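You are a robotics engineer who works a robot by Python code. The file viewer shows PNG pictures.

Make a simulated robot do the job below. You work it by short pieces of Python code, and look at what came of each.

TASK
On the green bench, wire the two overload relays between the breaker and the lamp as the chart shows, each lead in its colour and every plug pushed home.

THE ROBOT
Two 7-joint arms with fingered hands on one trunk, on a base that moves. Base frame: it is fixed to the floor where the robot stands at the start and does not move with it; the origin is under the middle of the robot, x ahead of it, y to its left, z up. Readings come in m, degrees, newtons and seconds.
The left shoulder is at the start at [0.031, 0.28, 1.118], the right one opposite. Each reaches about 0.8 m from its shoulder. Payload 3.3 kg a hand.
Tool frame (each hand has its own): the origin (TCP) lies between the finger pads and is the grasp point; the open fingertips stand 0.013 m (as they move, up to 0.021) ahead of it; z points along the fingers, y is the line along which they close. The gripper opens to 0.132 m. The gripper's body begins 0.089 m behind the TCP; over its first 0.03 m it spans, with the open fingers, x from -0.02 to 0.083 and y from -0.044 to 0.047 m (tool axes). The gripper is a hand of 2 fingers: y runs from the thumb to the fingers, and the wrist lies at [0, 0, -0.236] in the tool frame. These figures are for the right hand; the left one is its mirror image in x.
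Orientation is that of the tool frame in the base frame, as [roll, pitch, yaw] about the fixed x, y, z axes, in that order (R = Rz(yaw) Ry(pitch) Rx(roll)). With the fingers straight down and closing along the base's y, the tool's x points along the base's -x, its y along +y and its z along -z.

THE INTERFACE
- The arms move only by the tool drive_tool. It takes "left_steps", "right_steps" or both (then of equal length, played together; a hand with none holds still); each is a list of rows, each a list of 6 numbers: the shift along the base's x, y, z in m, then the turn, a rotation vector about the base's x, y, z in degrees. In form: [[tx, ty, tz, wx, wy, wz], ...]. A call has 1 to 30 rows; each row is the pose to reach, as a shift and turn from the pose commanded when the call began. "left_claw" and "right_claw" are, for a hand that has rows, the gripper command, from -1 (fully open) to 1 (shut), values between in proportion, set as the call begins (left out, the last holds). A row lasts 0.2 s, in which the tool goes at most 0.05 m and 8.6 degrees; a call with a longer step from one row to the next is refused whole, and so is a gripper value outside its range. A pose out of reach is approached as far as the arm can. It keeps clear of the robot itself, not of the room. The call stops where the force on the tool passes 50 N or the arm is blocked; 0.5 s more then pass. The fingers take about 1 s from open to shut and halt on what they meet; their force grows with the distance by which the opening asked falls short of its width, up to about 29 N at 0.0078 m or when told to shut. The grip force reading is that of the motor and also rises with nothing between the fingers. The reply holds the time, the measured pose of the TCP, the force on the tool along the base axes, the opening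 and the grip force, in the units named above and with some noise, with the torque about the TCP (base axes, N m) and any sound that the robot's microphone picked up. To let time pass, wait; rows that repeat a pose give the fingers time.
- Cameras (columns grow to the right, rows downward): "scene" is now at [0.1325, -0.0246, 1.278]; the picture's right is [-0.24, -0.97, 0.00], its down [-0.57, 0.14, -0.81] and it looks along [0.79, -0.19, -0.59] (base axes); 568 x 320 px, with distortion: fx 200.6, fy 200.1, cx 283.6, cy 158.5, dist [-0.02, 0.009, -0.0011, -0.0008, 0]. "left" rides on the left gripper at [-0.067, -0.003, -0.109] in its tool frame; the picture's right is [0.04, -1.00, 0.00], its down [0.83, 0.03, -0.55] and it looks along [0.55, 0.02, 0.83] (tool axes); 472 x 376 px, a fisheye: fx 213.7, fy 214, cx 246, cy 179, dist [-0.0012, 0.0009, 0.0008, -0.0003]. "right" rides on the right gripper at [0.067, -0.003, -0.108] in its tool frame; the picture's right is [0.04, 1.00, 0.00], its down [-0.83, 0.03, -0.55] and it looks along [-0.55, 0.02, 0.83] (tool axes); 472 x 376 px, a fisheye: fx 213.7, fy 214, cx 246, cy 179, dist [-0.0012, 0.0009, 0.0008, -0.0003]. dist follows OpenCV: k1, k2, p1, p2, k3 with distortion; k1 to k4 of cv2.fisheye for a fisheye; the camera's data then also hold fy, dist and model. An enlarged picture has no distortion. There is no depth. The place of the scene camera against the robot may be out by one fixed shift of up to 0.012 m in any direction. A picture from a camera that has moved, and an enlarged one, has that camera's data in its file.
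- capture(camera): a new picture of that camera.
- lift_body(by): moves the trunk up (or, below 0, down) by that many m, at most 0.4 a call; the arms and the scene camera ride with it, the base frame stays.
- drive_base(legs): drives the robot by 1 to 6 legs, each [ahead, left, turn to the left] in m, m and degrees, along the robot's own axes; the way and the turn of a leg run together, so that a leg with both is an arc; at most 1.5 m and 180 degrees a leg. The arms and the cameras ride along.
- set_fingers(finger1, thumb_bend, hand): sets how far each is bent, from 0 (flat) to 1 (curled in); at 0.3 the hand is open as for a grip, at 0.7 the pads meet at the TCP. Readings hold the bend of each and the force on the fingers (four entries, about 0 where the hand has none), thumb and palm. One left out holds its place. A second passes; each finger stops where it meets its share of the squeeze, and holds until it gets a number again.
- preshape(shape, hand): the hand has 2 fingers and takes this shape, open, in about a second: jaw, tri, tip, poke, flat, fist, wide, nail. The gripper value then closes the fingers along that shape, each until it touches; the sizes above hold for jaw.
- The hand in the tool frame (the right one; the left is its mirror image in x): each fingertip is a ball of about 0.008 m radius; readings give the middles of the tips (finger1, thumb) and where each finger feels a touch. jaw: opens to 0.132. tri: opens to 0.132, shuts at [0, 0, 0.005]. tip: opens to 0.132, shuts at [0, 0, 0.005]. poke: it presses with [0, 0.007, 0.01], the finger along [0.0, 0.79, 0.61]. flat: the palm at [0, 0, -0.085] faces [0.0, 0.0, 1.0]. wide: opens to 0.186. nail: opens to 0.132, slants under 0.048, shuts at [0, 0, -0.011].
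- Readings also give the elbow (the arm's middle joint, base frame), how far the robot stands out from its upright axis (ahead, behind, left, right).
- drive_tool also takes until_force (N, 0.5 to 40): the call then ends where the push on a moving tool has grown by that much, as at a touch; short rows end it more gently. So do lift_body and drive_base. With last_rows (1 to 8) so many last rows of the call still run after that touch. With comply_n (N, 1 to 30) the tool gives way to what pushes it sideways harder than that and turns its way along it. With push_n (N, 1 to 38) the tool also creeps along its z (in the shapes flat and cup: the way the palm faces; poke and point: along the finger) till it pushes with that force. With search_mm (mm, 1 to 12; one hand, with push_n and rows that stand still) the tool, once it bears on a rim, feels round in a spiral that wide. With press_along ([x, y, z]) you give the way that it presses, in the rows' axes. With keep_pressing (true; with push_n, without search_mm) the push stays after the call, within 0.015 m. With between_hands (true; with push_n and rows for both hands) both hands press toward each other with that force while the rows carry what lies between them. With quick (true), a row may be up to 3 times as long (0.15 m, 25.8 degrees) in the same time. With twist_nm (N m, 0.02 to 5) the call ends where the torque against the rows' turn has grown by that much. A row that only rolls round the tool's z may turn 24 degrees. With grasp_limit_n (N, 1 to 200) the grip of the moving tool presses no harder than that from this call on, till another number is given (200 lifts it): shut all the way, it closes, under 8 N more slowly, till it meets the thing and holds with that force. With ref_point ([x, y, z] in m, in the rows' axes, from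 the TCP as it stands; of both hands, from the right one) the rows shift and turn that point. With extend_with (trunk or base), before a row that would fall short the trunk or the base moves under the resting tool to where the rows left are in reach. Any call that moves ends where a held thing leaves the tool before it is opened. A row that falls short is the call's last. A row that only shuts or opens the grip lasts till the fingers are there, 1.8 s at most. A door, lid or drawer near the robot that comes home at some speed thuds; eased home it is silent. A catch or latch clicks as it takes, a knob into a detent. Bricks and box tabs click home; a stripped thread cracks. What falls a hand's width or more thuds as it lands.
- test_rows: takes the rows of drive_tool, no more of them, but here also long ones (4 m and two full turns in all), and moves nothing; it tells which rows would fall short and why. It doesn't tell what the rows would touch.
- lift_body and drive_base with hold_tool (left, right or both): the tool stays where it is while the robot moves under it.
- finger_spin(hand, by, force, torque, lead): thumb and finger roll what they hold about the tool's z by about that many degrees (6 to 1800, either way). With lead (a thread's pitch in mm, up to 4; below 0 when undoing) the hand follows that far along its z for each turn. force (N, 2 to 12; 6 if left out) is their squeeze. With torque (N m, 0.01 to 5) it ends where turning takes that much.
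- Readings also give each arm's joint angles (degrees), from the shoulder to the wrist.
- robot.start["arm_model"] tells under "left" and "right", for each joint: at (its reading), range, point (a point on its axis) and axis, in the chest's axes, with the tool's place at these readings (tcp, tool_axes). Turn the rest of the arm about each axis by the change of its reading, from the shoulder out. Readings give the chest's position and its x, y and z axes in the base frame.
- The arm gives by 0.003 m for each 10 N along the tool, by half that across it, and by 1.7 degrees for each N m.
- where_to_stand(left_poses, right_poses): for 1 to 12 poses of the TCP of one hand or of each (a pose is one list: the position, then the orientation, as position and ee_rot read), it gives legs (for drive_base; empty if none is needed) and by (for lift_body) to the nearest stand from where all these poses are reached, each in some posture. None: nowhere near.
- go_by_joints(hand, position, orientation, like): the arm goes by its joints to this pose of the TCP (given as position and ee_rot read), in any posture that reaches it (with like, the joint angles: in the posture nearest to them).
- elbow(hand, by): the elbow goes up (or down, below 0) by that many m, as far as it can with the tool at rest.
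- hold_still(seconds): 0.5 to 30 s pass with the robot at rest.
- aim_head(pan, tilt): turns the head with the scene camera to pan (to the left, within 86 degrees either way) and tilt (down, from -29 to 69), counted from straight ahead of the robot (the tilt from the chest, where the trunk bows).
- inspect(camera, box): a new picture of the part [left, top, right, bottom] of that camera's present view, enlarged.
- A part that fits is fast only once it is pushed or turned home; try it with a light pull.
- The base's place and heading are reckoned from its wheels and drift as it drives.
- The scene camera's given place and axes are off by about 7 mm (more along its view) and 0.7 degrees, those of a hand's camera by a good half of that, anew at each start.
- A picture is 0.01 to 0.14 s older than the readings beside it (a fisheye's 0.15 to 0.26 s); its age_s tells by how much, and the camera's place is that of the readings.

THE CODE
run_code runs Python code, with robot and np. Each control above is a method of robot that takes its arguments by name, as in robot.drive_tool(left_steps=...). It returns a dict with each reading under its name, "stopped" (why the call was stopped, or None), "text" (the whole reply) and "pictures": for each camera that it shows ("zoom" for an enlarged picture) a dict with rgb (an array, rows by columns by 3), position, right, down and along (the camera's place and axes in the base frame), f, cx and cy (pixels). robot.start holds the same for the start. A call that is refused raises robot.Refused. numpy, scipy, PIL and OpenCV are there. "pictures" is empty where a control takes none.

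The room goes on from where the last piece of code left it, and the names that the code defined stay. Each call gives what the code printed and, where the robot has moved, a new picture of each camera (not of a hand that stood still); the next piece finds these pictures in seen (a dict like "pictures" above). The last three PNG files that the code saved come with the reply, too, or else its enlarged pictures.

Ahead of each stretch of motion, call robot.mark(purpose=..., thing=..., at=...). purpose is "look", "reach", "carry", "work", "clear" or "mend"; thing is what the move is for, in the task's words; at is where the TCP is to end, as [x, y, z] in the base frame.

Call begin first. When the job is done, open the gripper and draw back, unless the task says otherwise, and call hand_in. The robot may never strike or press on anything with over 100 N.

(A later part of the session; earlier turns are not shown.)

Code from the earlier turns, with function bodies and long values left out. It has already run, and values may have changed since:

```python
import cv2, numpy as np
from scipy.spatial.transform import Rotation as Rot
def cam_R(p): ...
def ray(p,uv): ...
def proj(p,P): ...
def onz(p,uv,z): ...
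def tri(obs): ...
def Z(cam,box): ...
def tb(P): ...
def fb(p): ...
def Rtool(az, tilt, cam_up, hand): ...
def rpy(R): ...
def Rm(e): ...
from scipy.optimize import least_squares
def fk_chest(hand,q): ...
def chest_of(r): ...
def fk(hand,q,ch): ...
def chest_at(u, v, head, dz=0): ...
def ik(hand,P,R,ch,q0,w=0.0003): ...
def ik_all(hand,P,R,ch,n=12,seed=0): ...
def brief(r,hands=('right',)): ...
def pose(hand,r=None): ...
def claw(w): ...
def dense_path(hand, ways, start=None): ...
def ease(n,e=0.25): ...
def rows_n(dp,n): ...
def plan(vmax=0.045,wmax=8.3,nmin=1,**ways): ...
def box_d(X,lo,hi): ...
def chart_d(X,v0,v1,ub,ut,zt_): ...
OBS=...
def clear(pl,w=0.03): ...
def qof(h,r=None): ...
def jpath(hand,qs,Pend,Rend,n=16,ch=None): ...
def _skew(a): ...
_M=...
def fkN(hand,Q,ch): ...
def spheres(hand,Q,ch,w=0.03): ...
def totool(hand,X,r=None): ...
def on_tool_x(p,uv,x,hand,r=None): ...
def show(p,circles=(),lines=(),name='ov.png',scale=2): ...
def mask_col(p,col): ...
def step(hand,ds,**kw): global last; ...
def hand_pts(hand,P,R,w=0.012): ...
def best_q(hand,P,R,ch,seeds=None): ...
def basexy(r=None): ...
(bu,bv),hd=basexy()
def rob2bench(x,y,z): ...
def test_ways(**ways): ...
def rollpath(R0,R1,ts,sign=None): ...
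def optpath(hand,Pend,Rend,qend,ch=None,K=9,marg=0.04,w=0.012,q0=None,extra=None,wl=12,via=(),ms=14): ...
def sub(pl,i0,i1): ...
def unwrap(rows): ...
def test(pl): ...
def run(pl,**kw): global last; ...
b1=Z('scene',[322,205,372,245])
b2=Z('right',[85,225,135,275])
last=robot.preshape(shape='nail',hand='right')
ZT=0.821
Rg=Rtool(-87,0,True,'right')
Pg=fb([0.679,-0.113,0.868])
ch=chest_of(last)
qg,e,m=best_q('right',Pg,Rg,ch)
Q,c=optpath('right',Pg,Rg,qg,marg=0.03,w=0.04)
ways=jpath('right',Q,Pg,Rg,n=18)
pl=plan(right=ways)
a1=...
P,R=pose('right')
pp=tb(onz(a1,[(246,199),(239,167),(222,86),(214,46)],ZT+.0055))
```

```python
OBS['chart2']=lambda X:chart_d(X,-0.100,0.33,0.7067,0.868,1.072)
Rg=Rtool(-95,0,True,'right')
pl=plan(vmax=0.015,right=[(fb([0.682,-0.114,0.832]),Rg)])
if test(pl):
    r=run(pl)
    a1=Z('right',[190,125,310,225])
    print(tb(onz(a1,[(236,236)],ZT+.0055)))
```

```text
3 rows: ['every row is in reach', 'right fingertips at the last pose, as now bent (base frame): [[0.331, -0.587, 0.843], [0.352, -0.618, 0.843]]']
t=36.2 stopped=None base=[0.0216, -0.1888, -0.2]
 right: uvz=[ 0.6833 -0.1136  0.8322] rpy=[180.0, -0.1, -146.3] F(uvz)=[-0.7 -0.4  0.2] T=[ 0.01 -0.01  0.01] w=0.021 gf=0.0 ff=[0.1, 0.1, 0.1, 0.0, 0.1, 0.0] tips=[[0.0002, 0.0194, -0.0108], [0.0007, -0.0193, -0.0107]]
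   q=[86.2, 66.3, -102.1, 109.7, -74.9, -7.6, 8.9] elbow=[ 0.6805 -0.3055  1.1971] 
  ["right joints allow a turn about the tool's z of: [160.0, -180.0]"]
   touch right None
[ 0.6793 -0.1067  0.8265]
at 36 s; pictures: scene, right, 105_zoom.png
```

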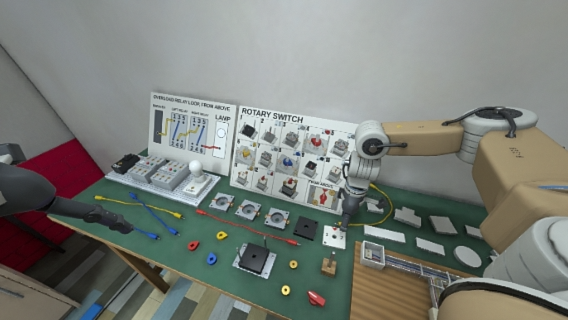

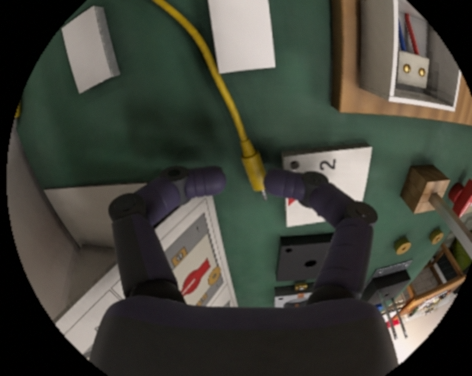

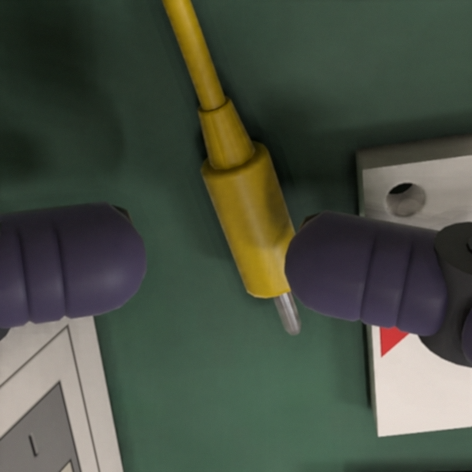

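```python
pp=tb(onz(a1,[(293,334),(270,283),(232,158),(213,105)],ZT+.0055)); print(pp)
print('plate',tb(onz(a1,[(362,168),(378,436)],ZT+.006)),tb(onz(a1,[(357,153)],ZT)))
P,R=pose('right'); print(tb(P+on_tool_x(a1,[(146,262),(286,262)],0.0,'right')@R.T))
r=step('right',[[-0.0008*min(i,2)/2,0.0005,-0.0025*i] for i in range(1,7)],until_force=2.0)
a1=Z('right',[190,125,310,225])
```

```text
[[ 0.6696 -0.0848  0.8265]
 [ 0.6737 -0.0966  0.8265]
 [ 0.6795 -0.1215  0.8265]
 [ 0.682  -0.1307  0.8265]]
plate [[ 0.6587 -0.119   0.827 ]
 [ 0.6523 -0.0577  0.827 ]] [ 0.6586 -0.1187  0.821 ]
[[ 0.6926 -0.1144  0.8447]
 [ 0.672  -0.1125  0.8434]]
t=37.8 stopped=stopped in row 6 (right hand): the force on the tool changed by as much as was asked; the commanded pose now lies on the row's line, as far along as the tool got base=[0.0216, -0.1888, -0.2]
 right: uvz=[ 0.6817 -0.1114  0.8224] rpy=[180.0, 0.0, -146.3] F(uvz)=[ 0.4  0.6 -0.7] T=[-0.02  0.01 -0.04] w=0.0216 gf=0.1 ff=[0.4, 0.0, 0.0, 0.1, 0.0, 0.0] tips=[[0.0002, 0.0194, -0.0108], [0.0007, -0.0201, -0.012]]
   q=[84.7, 65.6, -102.3, 108.7, -73.5, -8.4, 8.5] elbow=[ 0.6812 -0.3047  1.1907] 
  ["right joints allow a turn about the tool's z of: [160.0, -180.0]", "stopped in row 6 (right hand): the force on the tool changed by as much as was asked; the commanded pose now lies on the row's line, as far along as the tool got"]
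   touch [[-0.0004, 0.0259, -0.0046], None]
at 38 s; pictures: scene, right, 108_zoom.png
```

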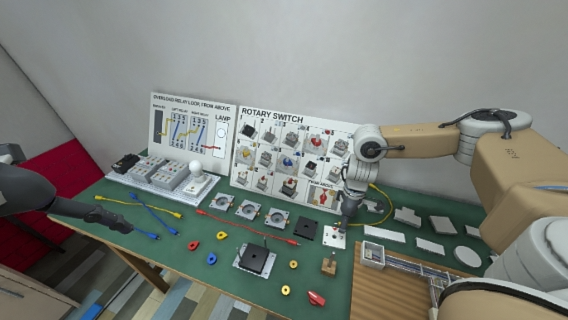

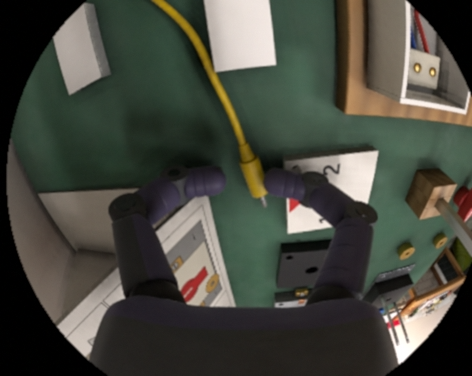

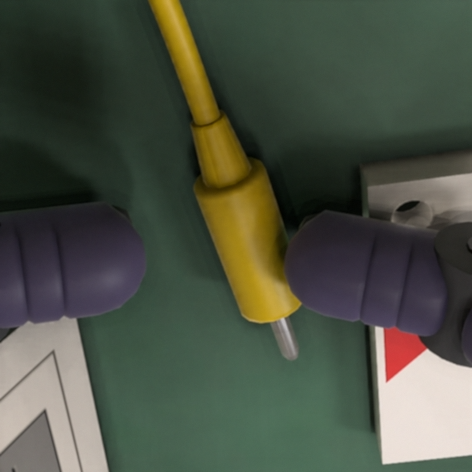

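```python
r=step('right',[[0.002,-0.001,0.0003],[0.0045,-0.002,0],[0.0065,-0.003,-0.001]])
r=step('right',[[0,0,-0.0015*i] for i in range(1,5)],until_force=3.0)
a1=Z('right',[190,125,310,225])
```

```text
t=38.6 stopped=None base=[0.0216, -0.1888, -0.2]
 right: uvz=[ 0.6893 -0.1154  0.8239] rpy=[180.0, 0.0, -146.1] F(uvz)=[-0.6 -0.1 -0.2] T=[-0.02  0.    0.02] w=0.0216 gf=0.1 ff=[0.1, 0.0, 0.0, 0.1, 0.1, 0.1] tips=[[0.0002, 0.0194, -0.0108], [-0.0005, -0.0206, -0.0109]]
   q=[84.7, 66.2, -102.3, 107.3, -73.2, -8.0, 6.5] elbow=[ 0.683  -0.3075  1.1915] 
  ["right joints allow a turn about the tool's z of: [160.0, -180.0]"]
   touch None
t=39.7 stopped=stopped in row 3 (right hand): the force on the tool changed by as much as was asked; the commanded pose now lies on the row's line, as far along as the tool got base=[0.0216, -0.1888, -0.2]
 right: uvz=[ 0.6899 -0.1157  0.8214] rpy=[179.9, 0.0, -146.2] F(uvz)=[-0.5  0.5  0.8] T=[-0.02 -0.01  0.03] w=0.0217 gf=0.0 ff=[0.5, 0.0, 0.1, 0.1, 0.0, 0.0] tips=[[0.0002, 0.0194, -0.0108], [-0.0005, -0.0206, -0.0109]]
   q=[84.4, 66.2, -102.3, 107.2, -73.0, -8.1, 6.4] elbow=[ 0.683  -0.3075  1.1915] 
  ["right joints allow a turn about the tool's z of: [170.0, -180.0]", "stopped in row 3 (right hand): the force on the tool changed by as much as was asked; the commanded pose now lies on the row's line, as far along as the tool got"]
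   touch [[0.0002, 0.0229, -0.0065], None]
at 40 s; pictures: scene, right, 112_zoom.png
```

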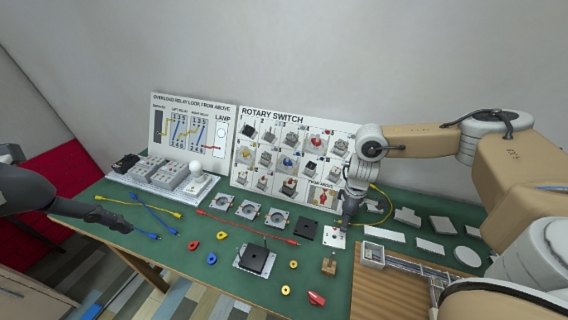

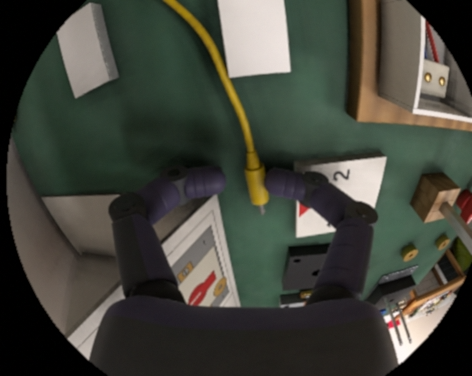

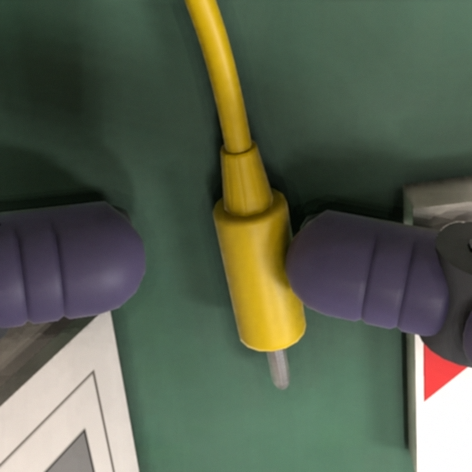

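```python
print('plug',tb(onz(a1,[(282,389),(273,336),(252,208),(238,148)],ZT+.0055)))
print('plate',tb(onz(a1,[(412,205),(424,470)],ZT+.006)),tb(onz(a1,[(404,186),(407,440)],ZT)))
P,R=pose('right'); print(tb(P+R@np.array([0.0002,0.0229,-0.0065])))
print('plate in tool',totool('right',onz(a1,[(410,300)],ZT+.006)))
a3=Z('scene',[325,205,365,245])
```

```text
plug [[ 0.6783 -0.0849  0.8265]
 [ 0.6797 -0.097   0.8265]
 [ 0.6826 -0.1218  0.8265]
 [ 0.6843 -0.1318  0.8265]]
plate [[ 0.6588 -0.1214  0.827 ]
 [ 0.6517 -0.0634  0.827 ]] [[ 0.6588 -0.1214  0.821 ]
 [ 0.6538 -0.0652  0.821 ]]
[ 0.6671 -0.1139  0.8279]
plate in tool [-0.0091  0.0332 -0.0055]
at 40 s; pictures: 114_zoom.png
```

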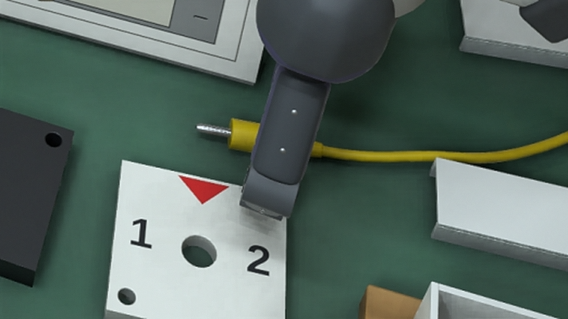

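```python
r=step('right',[[-0.002,0,0],[-0.0033,0.0005,-0.001]]+[[-0.0033,0.0005,-0.001-0.0012*i] for i in range(1,5)],until_force=4.0)
a1=Z('right',[190,125,310,225])
```

```text
t=41.0 stopped=stopped in row 4 (right hand): the force on the tool changed by as much as was asked; the commanded pose now lies on the row's line, as far along as the tool got base=[0.0216, -0.1888, -0.2]
 right: uvz=[ 0.6865 -0.1146  0.8217] rpy=[179.9, 0.0, -146.2] F(uvz)=[ 0.9 -0.5  0.7] T=[-0.02  0.03  0.01] w=0.0221 gf=0.0 ff=[0.9, 0.0, 0.1, 0.1, 0.0, 0.1] tips=[[0.0002, 0.0194, -0.0108], [0.0006, -0.02, -0.0121]]
   q=[84.3, 66.2, -102.2, 107.7, -73.1, -8.3, 6.9] elbow=[ 0.6816 -0.309   1.1902] 
  ["right joints allow a turn about the tool's z of: [160.0, -180.0]", "stopped in row 4 (right hand): the force on the tool changed by as much as was asked; the commanded pose now lies on the row's line, as far along as the tool got"]
   touch [[-0.0006, 0.0323, -0.0067], None]
at 41 s; pictures: scene, 116_zoom.png
```

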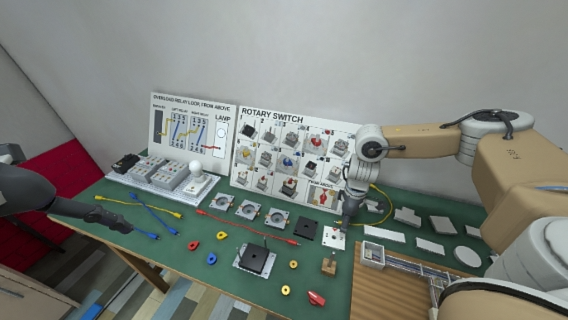

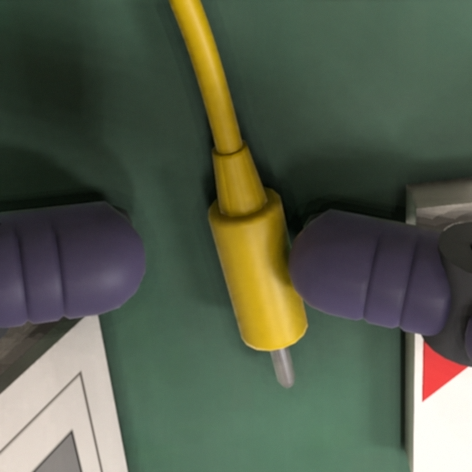

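```python
r=step('right',[[0.002,0,0.0005],[0.005,-0.0005,0.0003],[0.007,-0.001,-0.001],[0.008,-0.001,-0.002],[0.008,-0.001,-0.003],[0.008,-0.001,-0.0035]],right_claw=claw(0.013))
r=step('right',[[0,0,0],[0,0,0],[0,0,0]],right_claw=1.0,grasp_limit_n=8)
a1=Z('right',[200,140,300,220])
```

```text
t=42.6 stopped=None base=[0.0216, -0.1889, -0.2]
 right: uvz=[ 0.6939 -0.1151  0.8241] rpy=[179.8, 0.2, -146.2] F(uvz)=[-1.7 -5.7 21.3] T=[0.09 0.2  0.08] w=0.013 gf=0.1 ff=[21.4, 0.1, 0.0, 0.0, 0.1, 0.0] tips=[[0.0002, 0.0112, -0.0146], [-0.0003, -0.0148, -0.0109]]
   q=[84.5, 66.3, -101.9, 105.6, -73.0, -7.3, 4.7] elbow=[ 0.6818 -0.3082  1.1927] 
  ["right joints allow a turn about the tool's z of: [170.0, -180.0]"]
   touch [[-0.0014, 0.0105, -0.0075], None]
t=44.2 stopped=None base=[0.0216, -0.1888, -0.2]
 right: uvz=[ 0.6944 -0.1142  0.8223] rpy=[179.8, 0.1, -146.2] F(uvz)=[ 0.8 -1.8 14. ] T=[0.08 0.07 0.01] w=0.0025 gf=8.5 ff=[23.0, 0.0, 0.0, 0.0, 0.0, 0.0] tips=[[0.0, 0.0055, -0.0168], [0.0004, -0.0079, -0.0112]]
   q=[84.4, 66.2, -102.0, 105.6, -72.8, -7.6, 4.8] elbow=[ 0.6827 -0.3065  1.1935] 
  ["right joints allow a turn about the tool's z of: [170.0, -180.0]"]
   touch [[0.0005, 0.0029, -0.0099], None]
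at 44 s; pictures: scene, right, 120_zoom.png
```

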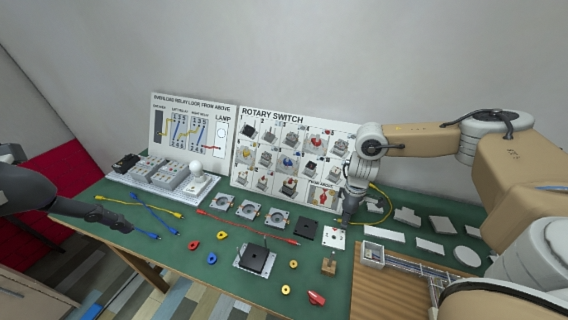

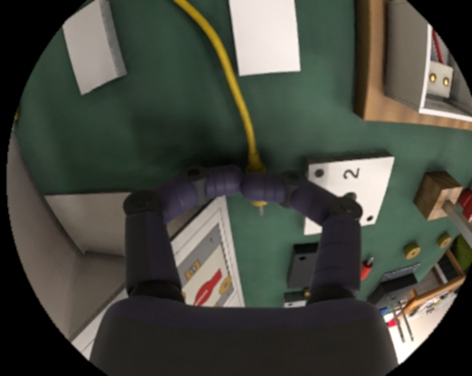

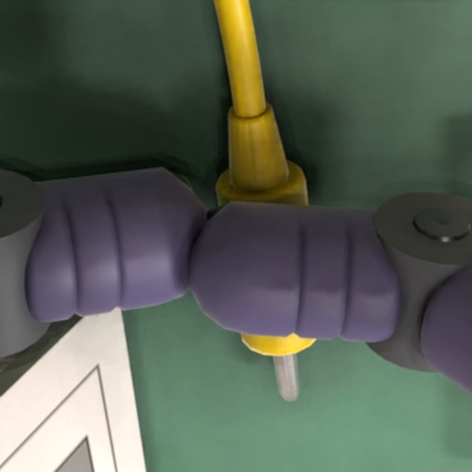

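```python
print('board corner',tb(onz(seen['right'],(356,115),ZT)),'cover corner',tb(onz(seen['right'],[(238,75),(300,70)],ZT+.01)))
r=step('right',[[0,0,0.002],[0,-0.005,0.0025],[0.0005,-0.012,0.0025],[0.001,-0.019,0.0025],[0.001,-0.025,0.0025],[0.001,-0.026,0.0025]])
r=step('right',[[0,0,0.006],[-0.002,0,0.012],[-0.004,0,0.014],[-0.004,0,0.014]],right_claw=claw(0.024),grasp_limit_n=200)
a1=Z('right',[190,115,310,225])
```

```text
board corner [ 0.6282 -0.1497  0.821 ] cover corner [[ 0.6938 -0.172   0.831 ]
 [ 0.6654 -0.174   0.831 ]]
t=45.6 stopped=None base=[0.0216, -0.1888, -0.2]
 right: uvz=[ 0.6943 -0.1411  0.8209] rpy=[-179.9, 0.0, -146.0] F(uvz)=[ 0.2  0.2 -0.3] T=[-0.01 -0.01  0.02] w=0.0 gf=7.8 ff=[0.1, 0.1, 0.1, 0.0, 0.1, 0.1] tips=[[0.0002, 0.0062, -0.0142], [-0.0002, -0.0072, -0.0116]]
   q=[83.6, 71.1, -102.2, 108.4, -72.3, -8.5, 2.5] elbow=[ 0.6766 -0.3299  1.19  ] 
  ["right joints allow a turn about the tool's z of: [170.0, -170.0]"]
   touch None
t=46.7 stopped=None base=[0.0216, -0.1888, -0.2]
 right: uvz=[ 0.6914 -0.1417  0.8334] rpy=[-179.9, 0.0, -146.0] F(uvz)=[0.3 0.1 0.7] T=[-0.01  0.02 -0.03] w=0.0229 gf=0.1 ff=[0.1, 0.0, 0.0, 0.0, 0.0, 0.0] tips=[[0.0003, 0.02, -0.0113], [-0.0002, -0.0212, -0.0107]]
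   q=[85.4, 72.0, -101.0, 111.3, -75.2, -7.8, 4.8] elbow=[ 0.674  -0.3332  1.1958] 
  ["right joints allow a turn about the tool's z of: [170.0, -170.0]"]
   touch None
at 47 s; pictures: scene, right, 124_zoom.png
```

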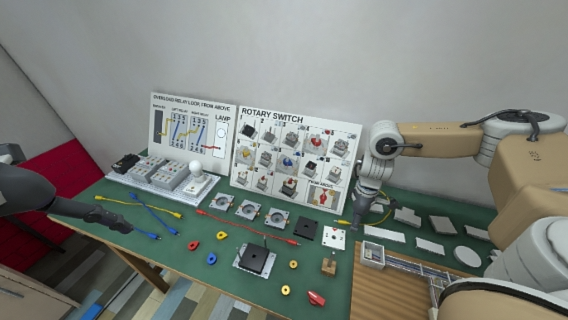

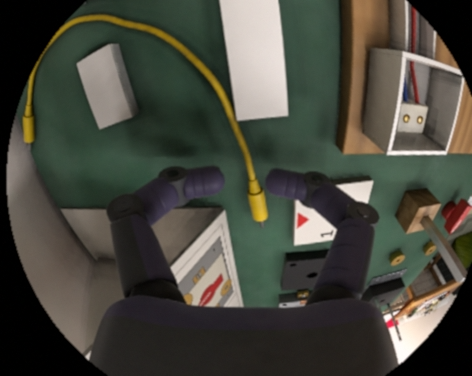

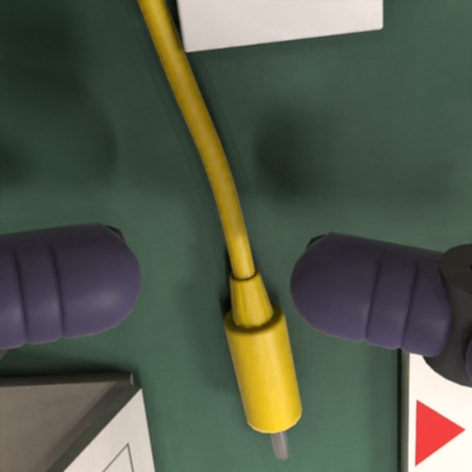

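```python
pp=tb(onz(a1,[(282,458),(275,417),(253,318),(243,274),(228,210),(196,113)],ZT+.0055)); print(pp)
print('plate',tb(onz(seen['right'],[(293,246),(374,180)],ZT+.007)),tb(onz(a1,[(409,360),(409,470)],ZT+.007)))
print('chart',tb(onz(a1,[(142,388),(134,374),(0,375)],ZT+.001)))
print('cover',tb(onz(a1,[(186,52),(383,28)],ZT+.01)))
a3=Z('scene',[325,200,375,245])
```

```text
[[ 0.6806 -0.0842  0.8265]
 [ 0.6819 -0.096   0.8265]
 [ 0.6858 -0.1209  0.8265]
 [ 0.6873 -0.1307  0.8265]
 [ 0.6894 -0.1436  0.8265]
 [ 0.6937 -0.161   0.8265]]
plate [[ 0.6539 -0.0606  0.828 ]
 [ 0.5971 -0.1269  0.828 ]] [[ 0.6568 -0.1108  0.828 ]
 [ 0.6542 -0.081   0.828 ]]
chart [[ 0.7085 -0.1009  0.822 ]
 [ 0.7098 -0.1047  0.822 ]
 [ 0.7366 -0.1057  0.822 ]]
cover [[ 0.6943 -0.1721  0.831 ]
 [ 0.6664 -0.1743  0.831 ]]
at 47 s; pictures: 126_zoom.png
```

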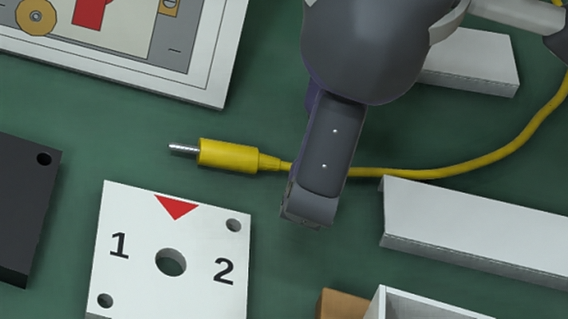

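```python
Rg=Rtool(-82,0,True,'right')
pl=plan(vmax=0.008,nmin=3,right=[(fb([0.6868,-0.1305,0.8245]),Rg)])
r=run(pl,right_claw=claw(0.016))
r=step('right',[[0,0,-0.0015*i] for i in range(1,7)],until_force=3.0)
a1=Z('right',[200,140,300,220])
```

```text
t=47.7 stopped=None base=[0.0216, -0.1888, -0.2]
 right: uvz=[ 0.6853 -0.131   0.8251] rpy=[-179.8, 0.0, -133.1] F(uvz)=[-0.6  0.1  0.6] T=[0.03 0.02 0.02] w=0.0148 gf=0.1 ff=[0.0, 0.0, 0.0, 0.0, 0.0, 0.0] tips=[[0.0007, 0.0148, -0.0107], [0.0006, -0.0162, -0.0131]]
   q=[84.0, 69.4, -101.5, 110.7, -73.7, -9.0, -6.5] elbow=[ 0.6779 -0.323   1.194 ] 
  ["right joints allow a turn about the tool's z of: [180.0, -160.0]"]
   touch right None
t=49.2 stopped=None base=[0.0216, -0.1888, -0.2]
 right: uvz=[ 0.6851 -0.1326  0.8167] rpy=[-179.9, 0.0, -133.2] F(uvz)=[-0.7  0.4  2.4] T=[0.01 0.   0.03] w=0.0152 gf=0.0 ff=[1.7, 0.0, 0.1, 0.0, 0.6, 0.1] tips=[[0.0006, 0.0156, -0.0109], [-0.0012, -0.0169, -0.0121]]
   q=[82.7, 69.4, -101.9, 109.8, -72.1, -9.7, -7.4] elbow=[ 0.6753 -0.3231  1.1915] 
  ["right joints allow a turn about the tool's z of: [180.0, -160.0]"]
   touch [[0.0002, 0.0157, -0.003], [0.0008, -0.0175, -0.0028]]
at 49 s; pictures: scene, right, 129_zoom.png
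```

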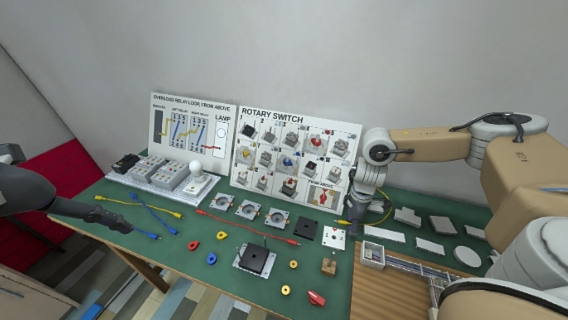

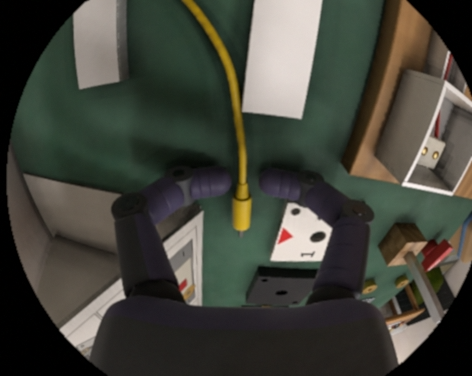

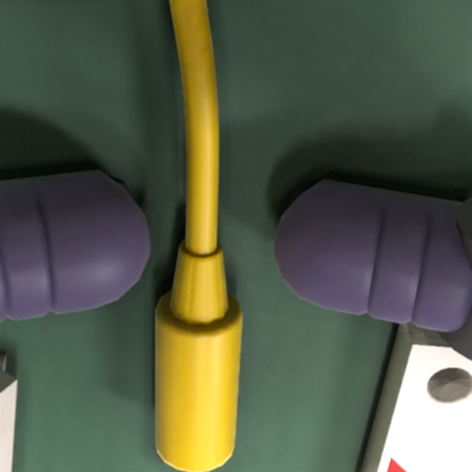

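```python
ZT=0.820
r=step('right',[[0,0.001,0],[0,0.0015,0],[0,0.0015,0]],right_claw=1.0,grasp_limit_n=6)
r=step('right',[[0,-0.002,0.002],[0.0015,-0.009,0.003],[0.003,-0.017,0.003],[0.0045,-0.024,0.002],[0.005,-0.026,0.001]])
a1=Z('right',[200,150,300,240])
```

```text
t=50.3 stopped=None base=[0.0216, -0.1888, -0.2]
 right: uvz=[ 0.6859 -0.1309  0.8167] rpy=[-179.9, 0.0, -133.2] F(uvz)=[ 0.1 -0.5  1.3] T=[-0.01  0.05  0.  ] w=0.0027 gf=5.4 ff=[3.5, 0.1, 0.0, 0.0, 3.1, 0.0] tips=[[0.0004, 0.0088, -0.0109], [0.0008, -0.0097, -0.0124]]
   q=[82.7, 69.0, -101.8, 109.3, -72.1, -9.6, -7.5] elbow=[ 0.681 -0.324  1.189] 
  ["right joints allow a turn about the tool's z of: [180.0, -160.0]"]
   touch [[0.0001, 0.004, -0.0075], [-0.0008, -0.0051, -0.0077]]
t=51.6 stopped=None base=[0.0216, -0.1888, -0.2]
 right: uvz=[ 0.691  -0.156   0.8171] rpy=[-179.9, 0.0, -133.2] F(uvz)=[0.1 0.1 1.2] T=[ 0.01 -0.01 -0.01] w=0.0018 gf=2.5 ff=[2.5, 0.0, 0.0, 0.2, 2.3, 0.1] tips=[[0.0004, 0.0088, -0.0109], [-0.0006, -0.0103, -0.0113]]
   q=[82.2, 74.0, -101.8, 110.8, -71.5, -9.7, -11.1] elbow=[ 0.6716 -0.3472  1.1924] 
  ["right joints allow a turn about the tool's z of: [180.0, -160.0]"]
   touch [[-0.001, 0.003, -0.0095], [-0.0011, -0.0031, -0.0102]]
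at 52 s; pictures: scene, right, 133_zoom.png
```

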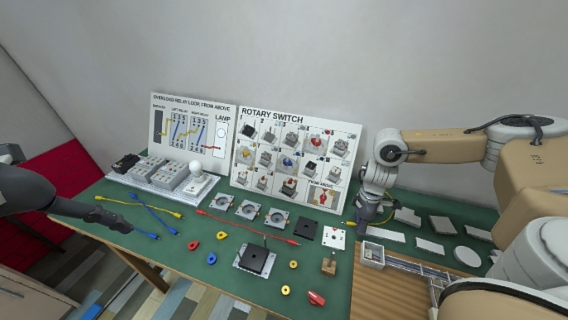

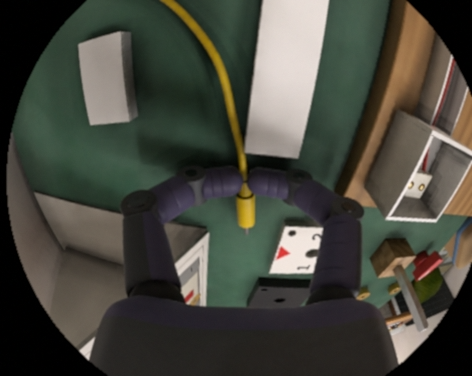

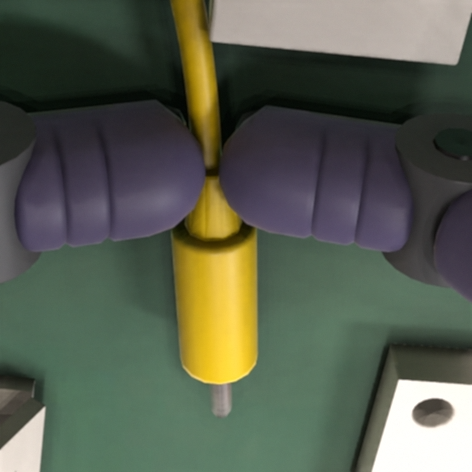

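```python
pp=tb(onz(a1,[(222,414),(219,361),(214,232),(209,172)],ZT+.0055)); print(pp)
d=(pp[2]-pp[1])/np.linalg.norm(pp[2]-pp[1]); G=pp[1]+0.015*d; P,R=pose('right'); dP=G-tb(P); print(G,dP)
robot.mark(purpose='reach',thing='plug of the yellow lead',at=list(fb([G[0],G[1],0.817])))
r=step('right',[[0,0,0.0005],[0,0,0.002],[dP[0]*.2,dP[1]*.2,0.003],[dP[0]*.7,dP[1]*.7,0.003],[dP[0],dP[1],0.002],[dP[0],dP[1],-0.0012]],right_claw=claw(0.021),grasp_limit_n=200)
a1=Z('right',[200,140,300,230])
```

```text
[[ 0.6815 -0.1099  0.8255]
 [ 0.6839 -0.121   0.8255]
 [ 0.6888 -0.1444  0.8255]
 [ 0.6912 -0.1538  0.8255]]
[ 0.687  -0.1356  0.8255] [-0.004   0.0204  0.0084]
t=53.7 stopped=None base=[0.0216, -0.1888, -0.2]
 right: uvz=[ 0.6878 -0.1344  0.8163] rpy=[-179.9, -0.1, -133.3] F(uvz)=[-1.  -0.7  1.8] T=[ 0.02 -0.01  0.01] w=0.0213 gf=0.1 ff=[1.2, 0.0, 0.1, 0.0, 0.8, 0.0] tips=[[-0.0003, 0.0194, -0.0107], [0.0001, -0.0189, -0.0107]]
   q=[82.1, 69.9, -101.0, 109.1, -72.4, -9.5, -8.5] elbow=[ 0.676  -0.3257  1.1894] 
  ["right joints allow a turn about the tool's z of: [180.0, -160.0]"]
   touch [[0.0005, 0.0158, -0.0029], [0.0001, -0.0182, -0.0032]]
at 54 s; pictures: scene, right, 136_zoom.png
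```

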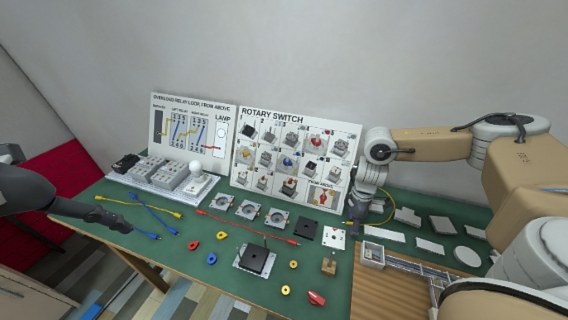

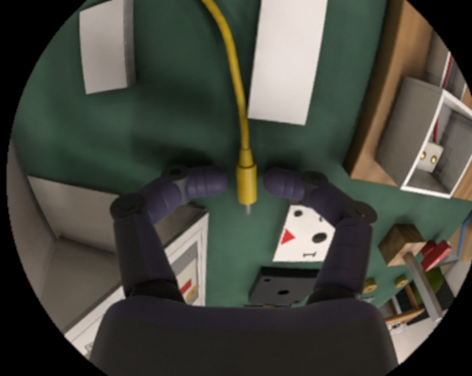

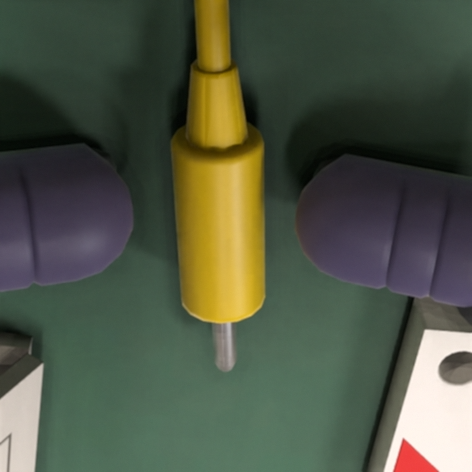

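```python
r=step('right',[[0,-0.0022,0],[0,-0.003,0],[0,-0.003,0]],right_claw=1.0,grasp_limit_n=8)
a0=Z('right',[200,140,300,230])
robot.mark(purpose='carry',thing='yellow lead',at=list(fb([0.688,-0.137,0.83])))
r=step('right',[[0,0,0.004],[0,0,0.009],[0,0,0.014]],right_claw=1.0,grasp_limit_n=18)
a1=Z('right',[200,140,300,230])
```

```text
t=54.7 stopped=None base=[0.0216, -0.1888, -0.2]
 right: uvz=[ 0.6891 -0.1388  0.8173] rpy=[-179.9, 0.0, -133.2] F(uvz)=[ 0.5  0.3 -0.2] T=[ 0.   -0.01  0.01] w=0.0098 gf=8.4 ff=[2.4, 0.0, 0.0, 0.0, 2.5, 0.0] tips=[[0.0007, 0.0109, -0.0122], [0.0001, -0.0136, -0.0119]]
   q=[81.9, 70.5, -101.1, 109.5, -72.1, -9.7, -8.9] elbow=[ 0.6764 -0.3271  1.1889] 
  ["right joints allow a turn about the tool's z of: [180.0, -160.0]"]
   touch [[-0.0004, 0.005, -0.0107], [0.0004, -0.0085, -0.0098]]
t=55.8 stopped=None base=[0.0216, -0.1888, -0.2]
 right: uvz=[ 0.6877 -0.1381  0.8296] rpy=[-179.9, 0.1, -133.2] F(uvz)=[1.1 0.7 0.5] T=[-0.02  0.03 -0.01] w=0.0062 gf=17.8 ff=[14.0, 0.0, 0.0, 0.0, 14.1, 0.1] tips=[[-0.0001, 0.0097, -0.0114], [0.0001, -0.0121, -0.012]]
   q=[83.6, 71.3, -100.0, 111.2, -74.6, -8.7, -7.7] elbow=[ 0.6751 -0.33    1.1914] 
  ["right joints allow a turn about the tool's z of: [180.0, -160.0]"]
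   touch [[-0.0006, 0.0054, -0.0105], [0.0, -0.0058, -0.0105]]
at 56 s; pictures: scene, right, 139_zoom.png, 141_zoom.png
```

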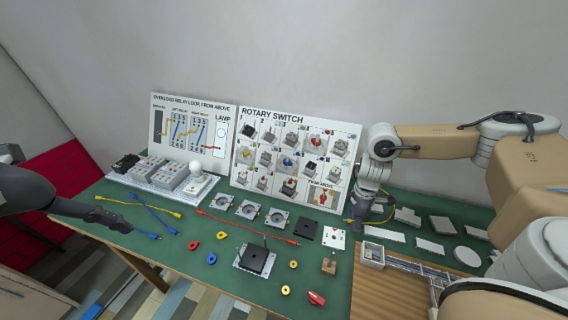

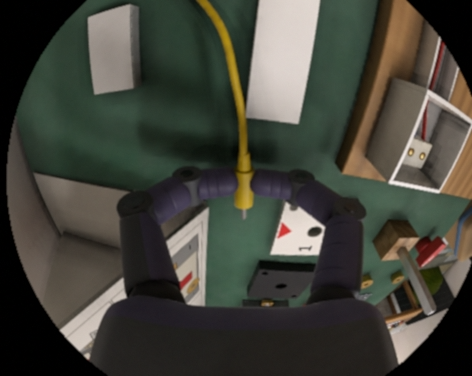

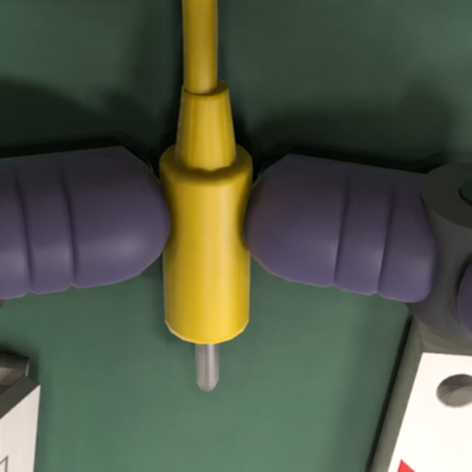

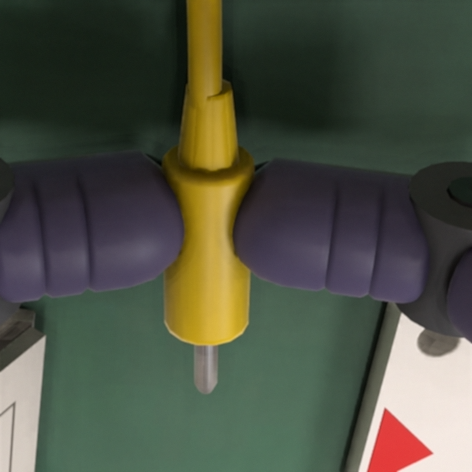

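```python
OBS['chart2']=lambda X:chart_d(X,-0.105,0.33,0.7067,0.868,1.072)
need={'R out':('right',[0.63,0.77,0.89],35,90,True),'R L4':('right',[0.63,0.64,0.89],35,90,True),'R R6':('right',[0.625,0.51,0.89],35,90,True),
'L L2':('left',[0.63,0.67,0.89],-35,90,True),'L R4':('left',[0.625,0.54,0.89],-35,90,True),
'L L1':('left',[0.69,0.67,0.89],-45,35,False),'L R3':('left',[0.69,0.546,0.89],-35,35,False),'L lamp':('left',[0.64,0.44,0.865],-25,35,False),
'R L3':('right',[0.69,0.64,0.89],45,35,False),'R R5':('right',[0.69,0.518,0.89],35,35,False),
'R pickY':('right',[0.53,0.42,0.817],85,0,True),'R pickR':('right',[0.565,0.34,0.817],-90,0,True),'L pickB':('left',[0.447,0.67,0.817],-90,0,True),'L pickB2':('left',[0.54,0.61,0.817],-105,0,True),
'R hang':('right',[0.52,0.58,1.15],35,90,True),'L air':('left',[0.55,0.61,0.90],-45,35,False)}
for (u,v,dz) in [(0.13,0.6,0.0),(0.13,0.6,0.1)]:
    print(u,v,dz); ch_=chest_at(u,v,0,dz)
    for n,(h,p,az,t,cu) in need.items():
        sg=1 if h=='right' else -1
        q,e,m=best_q(h,fb(p),Rtool(az,t,cu,h),ch_,seeds=[[110,50,-100,80,-50,50,0],[60,40,-50,70,-30,40,sg*130],[40,20,-30,70,0,-50,sg*130],[40,20,-30,70,0,-50,-sg*130],[90,30,-70,70,-50,0,-sg*90]]); print('  ',n,q.round(0),round(e,4),round(m))
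```

```text
0.13 0.6 0.0
   R out [ 40. -10. -81.  72.  38. -22. 118.] 0.0 13
   R L4 [ 24.  10. -59. 100.  21. -20. 107.] 0.0 33
   R R6 [  5.  17. -22. 113. -13. -15. 110.] 0.0 31
   L L2 [  8.  16. -28. 111.  -8. -16. 109.] 0.0 33
   L R4 [ 27.   8. -64.  97.  26. -21. 108.] 0.0 31
   L L1 [ 99.  20. -96.  80. -54.  -3.  16.] 0.0 30
   L R3 [ 99.  -6. -96.  59. -58.  -9.  30.] 0.0 17
   L lamp [ 78. -23. -65.  48. -60. -49.  17.] 0.0096 0
   R L3 [ 99.  -1. -95.  62. -55.  -3.  18.] 0.0 22
   R R5 [101.  20. -98.  84. -55.  -9.  29.] 0.0 29
   R pickY [ 106.   20. -109.   98.  -74.   10.  172.] 0.0001 0
   R pickR [ 112.   27. -122.   92.  -66.   16.  -27.] 0.0 18
   L pickB [ 117.   -2. -119.  109.  -55.   14. -161.] 0.0 11
   L pickB2 [ 106.  -15. -113.   65.  -71.   22.  156.] 0.0001 8
   R hang [ 40.  -6. -39. 144.   3. -89. 106.] 0.0183 0
   L air [ 110.   15. -102.  115.  -56.  -17.   54.] 0.0 28
0.13 0.6 0.1
   R out [ 30. -19. -72.  43.  34.   5. 118.] 0.0001 4
   R L4 [ 19.   6. -58.  79.  21.   1. 109.] 0.0 29
   R R6 [  4.  16. -27.  92.  -7.   5. 104.] 0.0 39
   L L2 [  7.  15. -32.  90.  -3.   5. 104.] 0.0 38
   L R4 [ 21.   4. -63.  76.  25.   0. 110.] 0.0 27
   L L1 [ 81.  19. -87.  73. -50. -14.   0.] 0.0 34
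   L R3 [ 77.  -6. -77.  51. -53. -29.   4.] 0.0 17
   L lamp [ 59. -23. -63.  45. -30. -56. -16.] 0.009 0
   R L3 [ 80.  -2. -84.  54. -51. -17.  -1.] 0.0 21
   R R5 [ 81.  20. -87.  78. -51. -22.  12.] 0.0 33
   R pickY [  90.   18. -109.   88.  -70.   -2.  165.] 0.0001 7
   R pickR [  93.   26. -116.   82.  -64.    4.  -34.] 0.0 20
   L pickB [ 100.   -4. -124.  100.  -54.    1. -167.] 0.0001 5
   L pickB2 [  87.  -17. -111.   50.  -71.    8.  144.] 0.0001 6
   R hang [  4.  -6. -36. 144.   3. -57.  83.] 0.0088 0
   L air [ 87.  16. -98. 108. -55. -32.  37.] 0.0 29
at 56 s; pictures: none, as the robot has not moved
```

```python
P,R=pose('right')
Pc=fb(rob2bench(0.50,-0.09,1.24)); Rc=Rtool(30+hd,90,True,'right')
robot.mark(purpose='carry',thing='yellow lead',at=list(Pc))
ways=[(fb([0.715,-0.155,0.90]),R),(fb([0.79,-0.175,1.0]),Rtool(-78,-6,True,'right')),(fb([0.81,-0.18,1.09]),Rtool(-74,-14,True,'right')),(fb([0.80,-0.185,1.18]),Rtool(-70,-25,True,'right'))]
print([tb(w[1]@[-1,0,0]).round(2) for w in ways])
pl=plan(right=ways,vmax=0.032); clear(pl,0.008); ok=test(pl)
ch=chest_of(last); q=qof('right')
for P_,R_ in ways:
    q,e,ea=ik('right',P_,R_,ch,q); print(q.round(0),round(e,4),round(ea,1))
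qc,e,m=best_q('right',Pc,Rc,ch,seeds=[[40,20,-30,70,0,-50,130],[90,30,-70,70,-50,0,90]]); print(qc.round(0),e,m)
```

```text
[array([-0.14,  0.99,  0.  ]), array([-0.21,  0.97,  0.1 ]), array([-0.27,  0.93,  0.24]), array([-0.31,  0.85,  0.42])]
right clear {'wall': (0.018, 14, 12), 'bench': (0.01, 0, 0), 'chart2': (0.022, 0, 5), 'trunking': (-0.001, 1, 2)}
15 rows: ['right hand would fall short: row 8, 9, 10, 11, 12, 13, 14, 15 (row 8: joint 3, 5 at its end (1 is at the shoulder); short by 0.011 m and 1.0 degrees; another posture of the arm reaches the last pose; with extend_with the robot looks for a place from which the rows are in reach)', 'right fingertips at the last pose, as now bent (base frame): [[0.347, -0.737, 1.191], [0.366, -0.749, 1.191]]']
[ 103.   75. -107.  110.  -84.    1.  -12.] 0.0 0.0
[ 146.   69. -145.   89.  -84.   21.  -38.] 0.0 0.0
[ 152.   64. -147.   75.  -84.   32.  -51.] 0.0364 4.2
[ 164.   64. -147.   74.  -84.   39.  -52.] 0.0714 10.9
[ 47.   5.  -5. 131. -76. -59. 172.] 0.0015692086369420437 2.842170943040401e-14
at 56 s; pictures: scene
```

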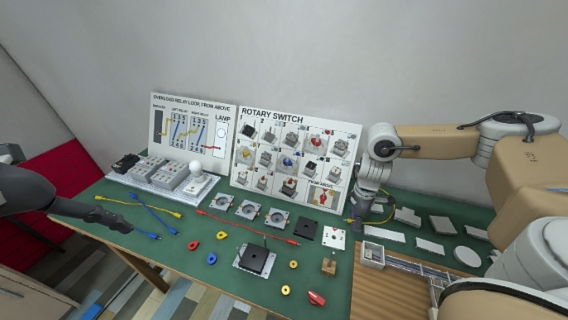

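```python
lo,hi=_M['right']['lim']
for x,y,z,az in [(0.5,-0.09,1.24,30),(0.52,-0.12,1.22,35),(0.50,-0.1,1.22,45),(0.55,-0.12,1.22,25)]:
    Pc=fb(rob2bench(x,y,z)); Rc=Rtool(az+hd,90,True,'right')
    q,e,m=best_q('right',Pc,Rc,ch,seeds=[[40,20,-30,70,0,-50,130],[90,30,-70,110,30,-30,90],[60,50,-60,120,40,-30,60],[10,40,-20,120,20,-30,80]]); print((x,y,z,az),q.round(0),round(e,4),round(m))
```

```text
(0.5, -0.09, 1.24, 30) [ 47.   5.  -5. 131. -76. -59. 172.] 0.0016 0
(0.52, -0.12, 1.22, 35) [ 44.  20.  -7. 126. -60. -42. 165.] 0.0001 7
(0.5, -0.1, 1.22, 45) [ 45.  25.  -9. 124. -59. -29. 168.] 0.0001 4
(0.55, -0.12, 1.22, 25) [ 40.   4.  -4. 122. -51. -58. 142.] 0.0001 22
at 56 s; pictures: none, as the robot has not moved
```

```python
for x,y,z,az,t in [(0.5,-0.1,1.22,30,60),(0.5,-0.1,1.22,30,45),(0.52,-0.14,1.22,15,60),(0.52,-0.14,1.22,0,60),(0.5,-0.14,1.22,0,45),(0.52,-0.14,1.22,10,75)]:
    Pc=fb(rob2bench(x,y,z)); Rc=Rtool(az+hd,t,True,'right')
    q,e,m=best_q('right',Pc,Rc,ch,seeds=[[40,20,-30,70,0,-50,130],[90,30,-70,110,-30,-30,140],[60,50,-60,120,-40,-30,160]]); print((x,y,z,az,t),q.round(0),round(e,4),round(m))
for q in ([85,35,-70,105,-45,-25,90],[85,35,-70,105,-45,-25,120],[75,30,-55,105,-45,-35,120],[90,30,-75,105,-40,-35,140]):
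    p,R_,_=fkN('right',np.array(q,float),ch); c=p[0]-[0.0216,-0.1888,0]; print(q,c.round(2),'z',R_[0][:,2].round(2),'rear',R_[0][:,0].round(2))
```

```text
(0.5, -0.1, 1.22, 30, 60) [ 54.  10.  -6. 116. -84. -50. 172.] 0.0467 0
(0.5, -0.1, 1.22, 30, 45) [ 124.  -17. -147.    2.  -84.   81.  172.] 0.0575 0
(0.52, -0.14, 1.22, 15, 60) [  57.   -6.  -17.  119.   13. -115.   88.] 0.0004 0
(0.52, -0.14, 1.22, 0, 60) [  61.    1.  -29.  117.    0. -115.  119.] 0.0061 0
(0.5, -0.14, 1.22, 0, 45) [  59.   -5.  -22.  114.    0. -115.  112.] 0.0372 0
(0.52, -0.14, 1.22, 10, 75) [ 58.  16. -45. 128.  33. -99. 102.] 0.0001 16
[85, 35, -70, 105, -45, -25, 90] [ 0.55 -0.06  1.12] z [ 0.67  0.6  -0.43] rear [-0.72  0.67 -0.19]
[85, 35, -70, 105, -45, -25, 120] [ 0.55 -0.06  1.12] z [ 0.67  0.6  -0.43] rear [-0.53  0.8   0.28]
[75, 30, -55, 105, -45, -35, 120] [ 0.57 -0.05  1.16] z [ 0.75  0.59 -0.29] rear [-0.45  0.78  0.43]
[90, 30, -75, 105, -40, -35, 140] [ 0.57 -0.03  1.16] z [ 0.76  0.56 -0.33] rear [-0.36  0.79  0.5 ]
at 56 s; pictures: none, as the robot has not moved
```

```python
def optpath(hand,Pend,Rend,qend,ch=None,K=9,marg=0.04,w=0.012,q0=None,extra=None,wl=12,via=(),ms=14,wq=0,viaR=()):
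    ch=ch or chest_of(last); q0=qof(hand) if q0 is None else q0; lo,hi=_M[hand]['lim']
    Q0=np.array([q0+(qend-q0)*t for t in np.linspace(0,1,K+1)[1:]])
    def f(x):
        Q=np.r_[[q0],x.reshape(K,7)]
        P,R,X,rad=spheres(hand,Q,ch,w)
        res=[(P[-1]-Pend)*300,np.diff(Q,axis=0).ravel()*0.02,np.diff(Q,2,axis=0).ravel()*0.04,np.diff(P,axis=0).ravel()*wl,np.diff(P,2,axis=0).ravel()*wl,(Q[-1]-qend)*wq]
        if Rend is not None: res.append(Rot.from_matrix(R[-1]@Rend.T).as_rotvec()*60)
        res.append((np.maximum(0,Q[1:]-(hi-ms))+np.maximum(0,lo+ms-Q[1:])).ravel()*0.1)
        for k,Pv,wv in via: res.append(tb(P[k]-Pv)*wv)
        for k,Rv,wv in viaR: res.append(Rot.from_matrix(R[k]@Rv.T).as_rotvec()*wv)
        Xi=X[1:-1].reshape(-1,3);ri=np.tile(rad,K-1)
        for n,g in list(OBS.items())+list((extra or {}).items()): res.append(np.maximum(0,marg-(g(Xi)-ri))*60)
        return np.concatenate(res)
    s=least_squares(f,np.clip(Q0,lo+.5,hi-.5).ravel(),bounds=(np.tile(lo,K),np.tile(hi,K)),x_scale=20,max_nfev=40)
    return s.x.reshape(K,7),s.cost
def pq(hand,Q,ch=None):
    Pq,Rq,pts=fkN(hand,Q,ch or chest_of(last)); s=1 if hand=='right' else -1
    for q,p,R_,e in zip(Q,Pq,Rq,pts): print(q.round(0),tb(p).round(3),'z',tb(R_[:,2]).round(2),'cam',tb(s*R_[:,0]).round(2),'elb',tb(e[3]).round(2))
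    return Pq,Rq
Pc=fb(rob2bench(0.53,-0.11,1.24))
w3=lambda *a:np.array(a,float)
Q,c=optpath('right',Pc,None,w3(90,38,-70,100,-45,-25,95),K=12,marg=0.02,wq=0.03,ms=18,via=[(1,fb([0.705,-0.15,0.895]),w3(80,80,40)),(3,fb([0.80,-0.18,1.04]),w3(60,60,30)),(5,fb([0.80,-0.19,1.19]),w3(40,80,80)),(7,fb([0.69,-0.15,1.24]),w3(40,60,80)),(9,fb([0.69,-0.15,1.245]),w3(0,0,80))])
print(c); Pq,Rq=pq('right',Q); Rc=Rq[-1]
ways=jpath('right',Q,Pc,Rc,n=30); full=plan(right=ways,vmax=0.033); clear(full,0.008); print(len(full['right']['P']))
test_ways(right=[(p,R_) for p,R_ in zip(full['right']['P'][1::2],full['right']['R'][1::2])])
```

```text
7.242033203797151
[ 87.  91. -93. 115. -68.   3.   1.] [ 0.707 -0.15   0.893] z [-0.03  0.29 -0.96] cam [-0.26 -0.93 -0.27] elb [ 0.64 -0.42  1.21]
[ 91. 104. -85. 115. -64.   9.   9.] [ 0.754 -0.164  0.965] z [ 0.11  0.5  -0.86] cam [-0.53 -0.7  -0.47] elb [ 0.59 -0.47  1.22]
[ 95. 112. -78. 113. -61.  14.  17.] [ 0.797 -0.18   1.042] z [ 0.27  0.64 -0.72] cam [-0.65 -0.43 -0.62] elb [ 0.56 -0.5   1.21]
[ 99. 118. -71. 113. -59.  20.  25.] [ 0.806 -0.188  1.121] z [ 0.36  0.74 -0.57] cam [-0.68 -0.21 -0.7 ] elb [ 0.54 -0.51  1.21]
[102. 121. -64. 114. -59.  26.  34.] [ 0.792 -0.19   1.188] z [ 0.38  0.82 -0.42] cam [-0.68 -0.06 -0.73] elb [ 0.52 -0.52  1.2 ]
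[105. 122. -59. 119. -60.  33.  42.] [ 0.746 -0.176  1.222] z [ 0.29  0.88 -0.37] cam [-0.71 -0.06 -0.7 ] elb [ 0.51 -0.52  1.2 ]
[107. 119. -55. 124. -60.  38.  50.] [ 0.698 -0.146  1.24 ] z [ 0.15  0.92 -0.37] cam [-0.73 -0.15 -0.67] elb [ 0.53 -0.52  1.2 ]
[106. 108. -55. 126. -59.  35.  58.] [ 0.668 -0.084  1.245] z [ 0.02  0.92 -0.4 ] cam [-0.73 -0.26 -0.63] elb [ 0.57 -0.49  1.21]
[104.  93. -56. 126. -56.  28.  67.] [ 0.645 -0.008  1.245] z [-0.08  0.91 -0.41] cam [-0.75 -0.33 -0.58] elb [ 0.62 -0.44  1.23]
[101.  78. -59. 123. -53.  16.  75.] [0.624 0.074 1.244] z [-0.14  0.91 -0.39] cam [-0.79 -0.34 -0.51] elb [ 0.66 -0.37  1.24]
[ 98.  63. -62. 118. -50.   3.  83.] [0.602 0.158 1.242] z [-0.14  0.93 -0.35] cam [-0.87 -0.28 -0.41] elb [ 0.68 -0.29  1.25]
[ 95.  48. -64. 112. -47. -13.  91.] [0.58 0.24 1.24] z [-0.09  0.95 -0.29] cam [-0.95 -0.17 -0.27] elb [ 0.68 -0.22  1.24]
right clear {'bench': (-0.0, 0, 1), 'chart2': (0.022, 0, 5), 'trunking': (-0.0, 1, 4)}
39
every row is in reach
right fingertips at the last pose, as now bent (base frame): [[0.538, -0.31, 1.253], [0.539, -0.319, 1.233]]
at 56 s; pictures: scene
```

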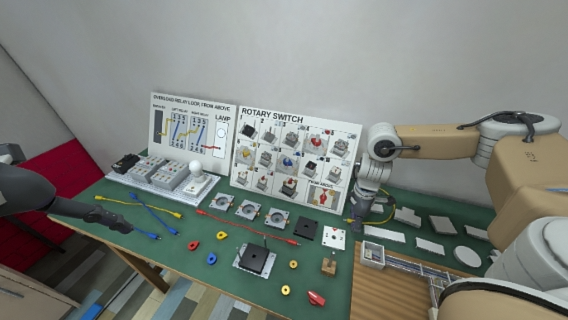

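```python
Qc=Q.copy()
robot.mark(purpose='carry',thing='yellow lead',at=list(Pc))
ways=jpath('right',Qc[:6],Pq[5],Rq[5],n=18); pl=plan(right=ways,vmax=0.03)
if test(pl):
    r=run(pl)
    a1=Z('right',[200,140,300,230]); a3=Z('scene',[300,60,460,260])
```

```text
24 rows: ['every row is in reach', 'right fingertips at the last pose, as now bent (base frame): [[0.321, -0.687, 1.233], [0.322, -0.704, 1.22]]']
t=61.0 stopped=None base=[0.0216, -0.1888, -0.2]
 right: uvz=[ 0.7475 -0.1763  1.2223] rpy=[121.2, 44.3, 134.0] F(uvz)=[-0.5  0.2  0.2] T=[0.01 0.02 0.02] w=0.0058 gf=18.0 ff=[14.3, 0.0, 0.0, 0.1, 13.9, 0.0] tips=[[-0.0001, 0.0097, -0.0114], [0.0001, -0.0121, -0.012]]
   q=[116.0, 118.6, -62.1, 117.7, -69.9, 31.0, 39.6] elbow=[ 0.5289 -0.5104  1.1792] 
  ["right joints allow a turn about the tool's z of: [130.0, -220.0]"]
   touch right [[0.0, 0.0047, -0.0089], [0.0, -0.006, -0.0102]]
at 61 s; pictures: scene, right, 149_zoom.png, 150_zoom.png
```

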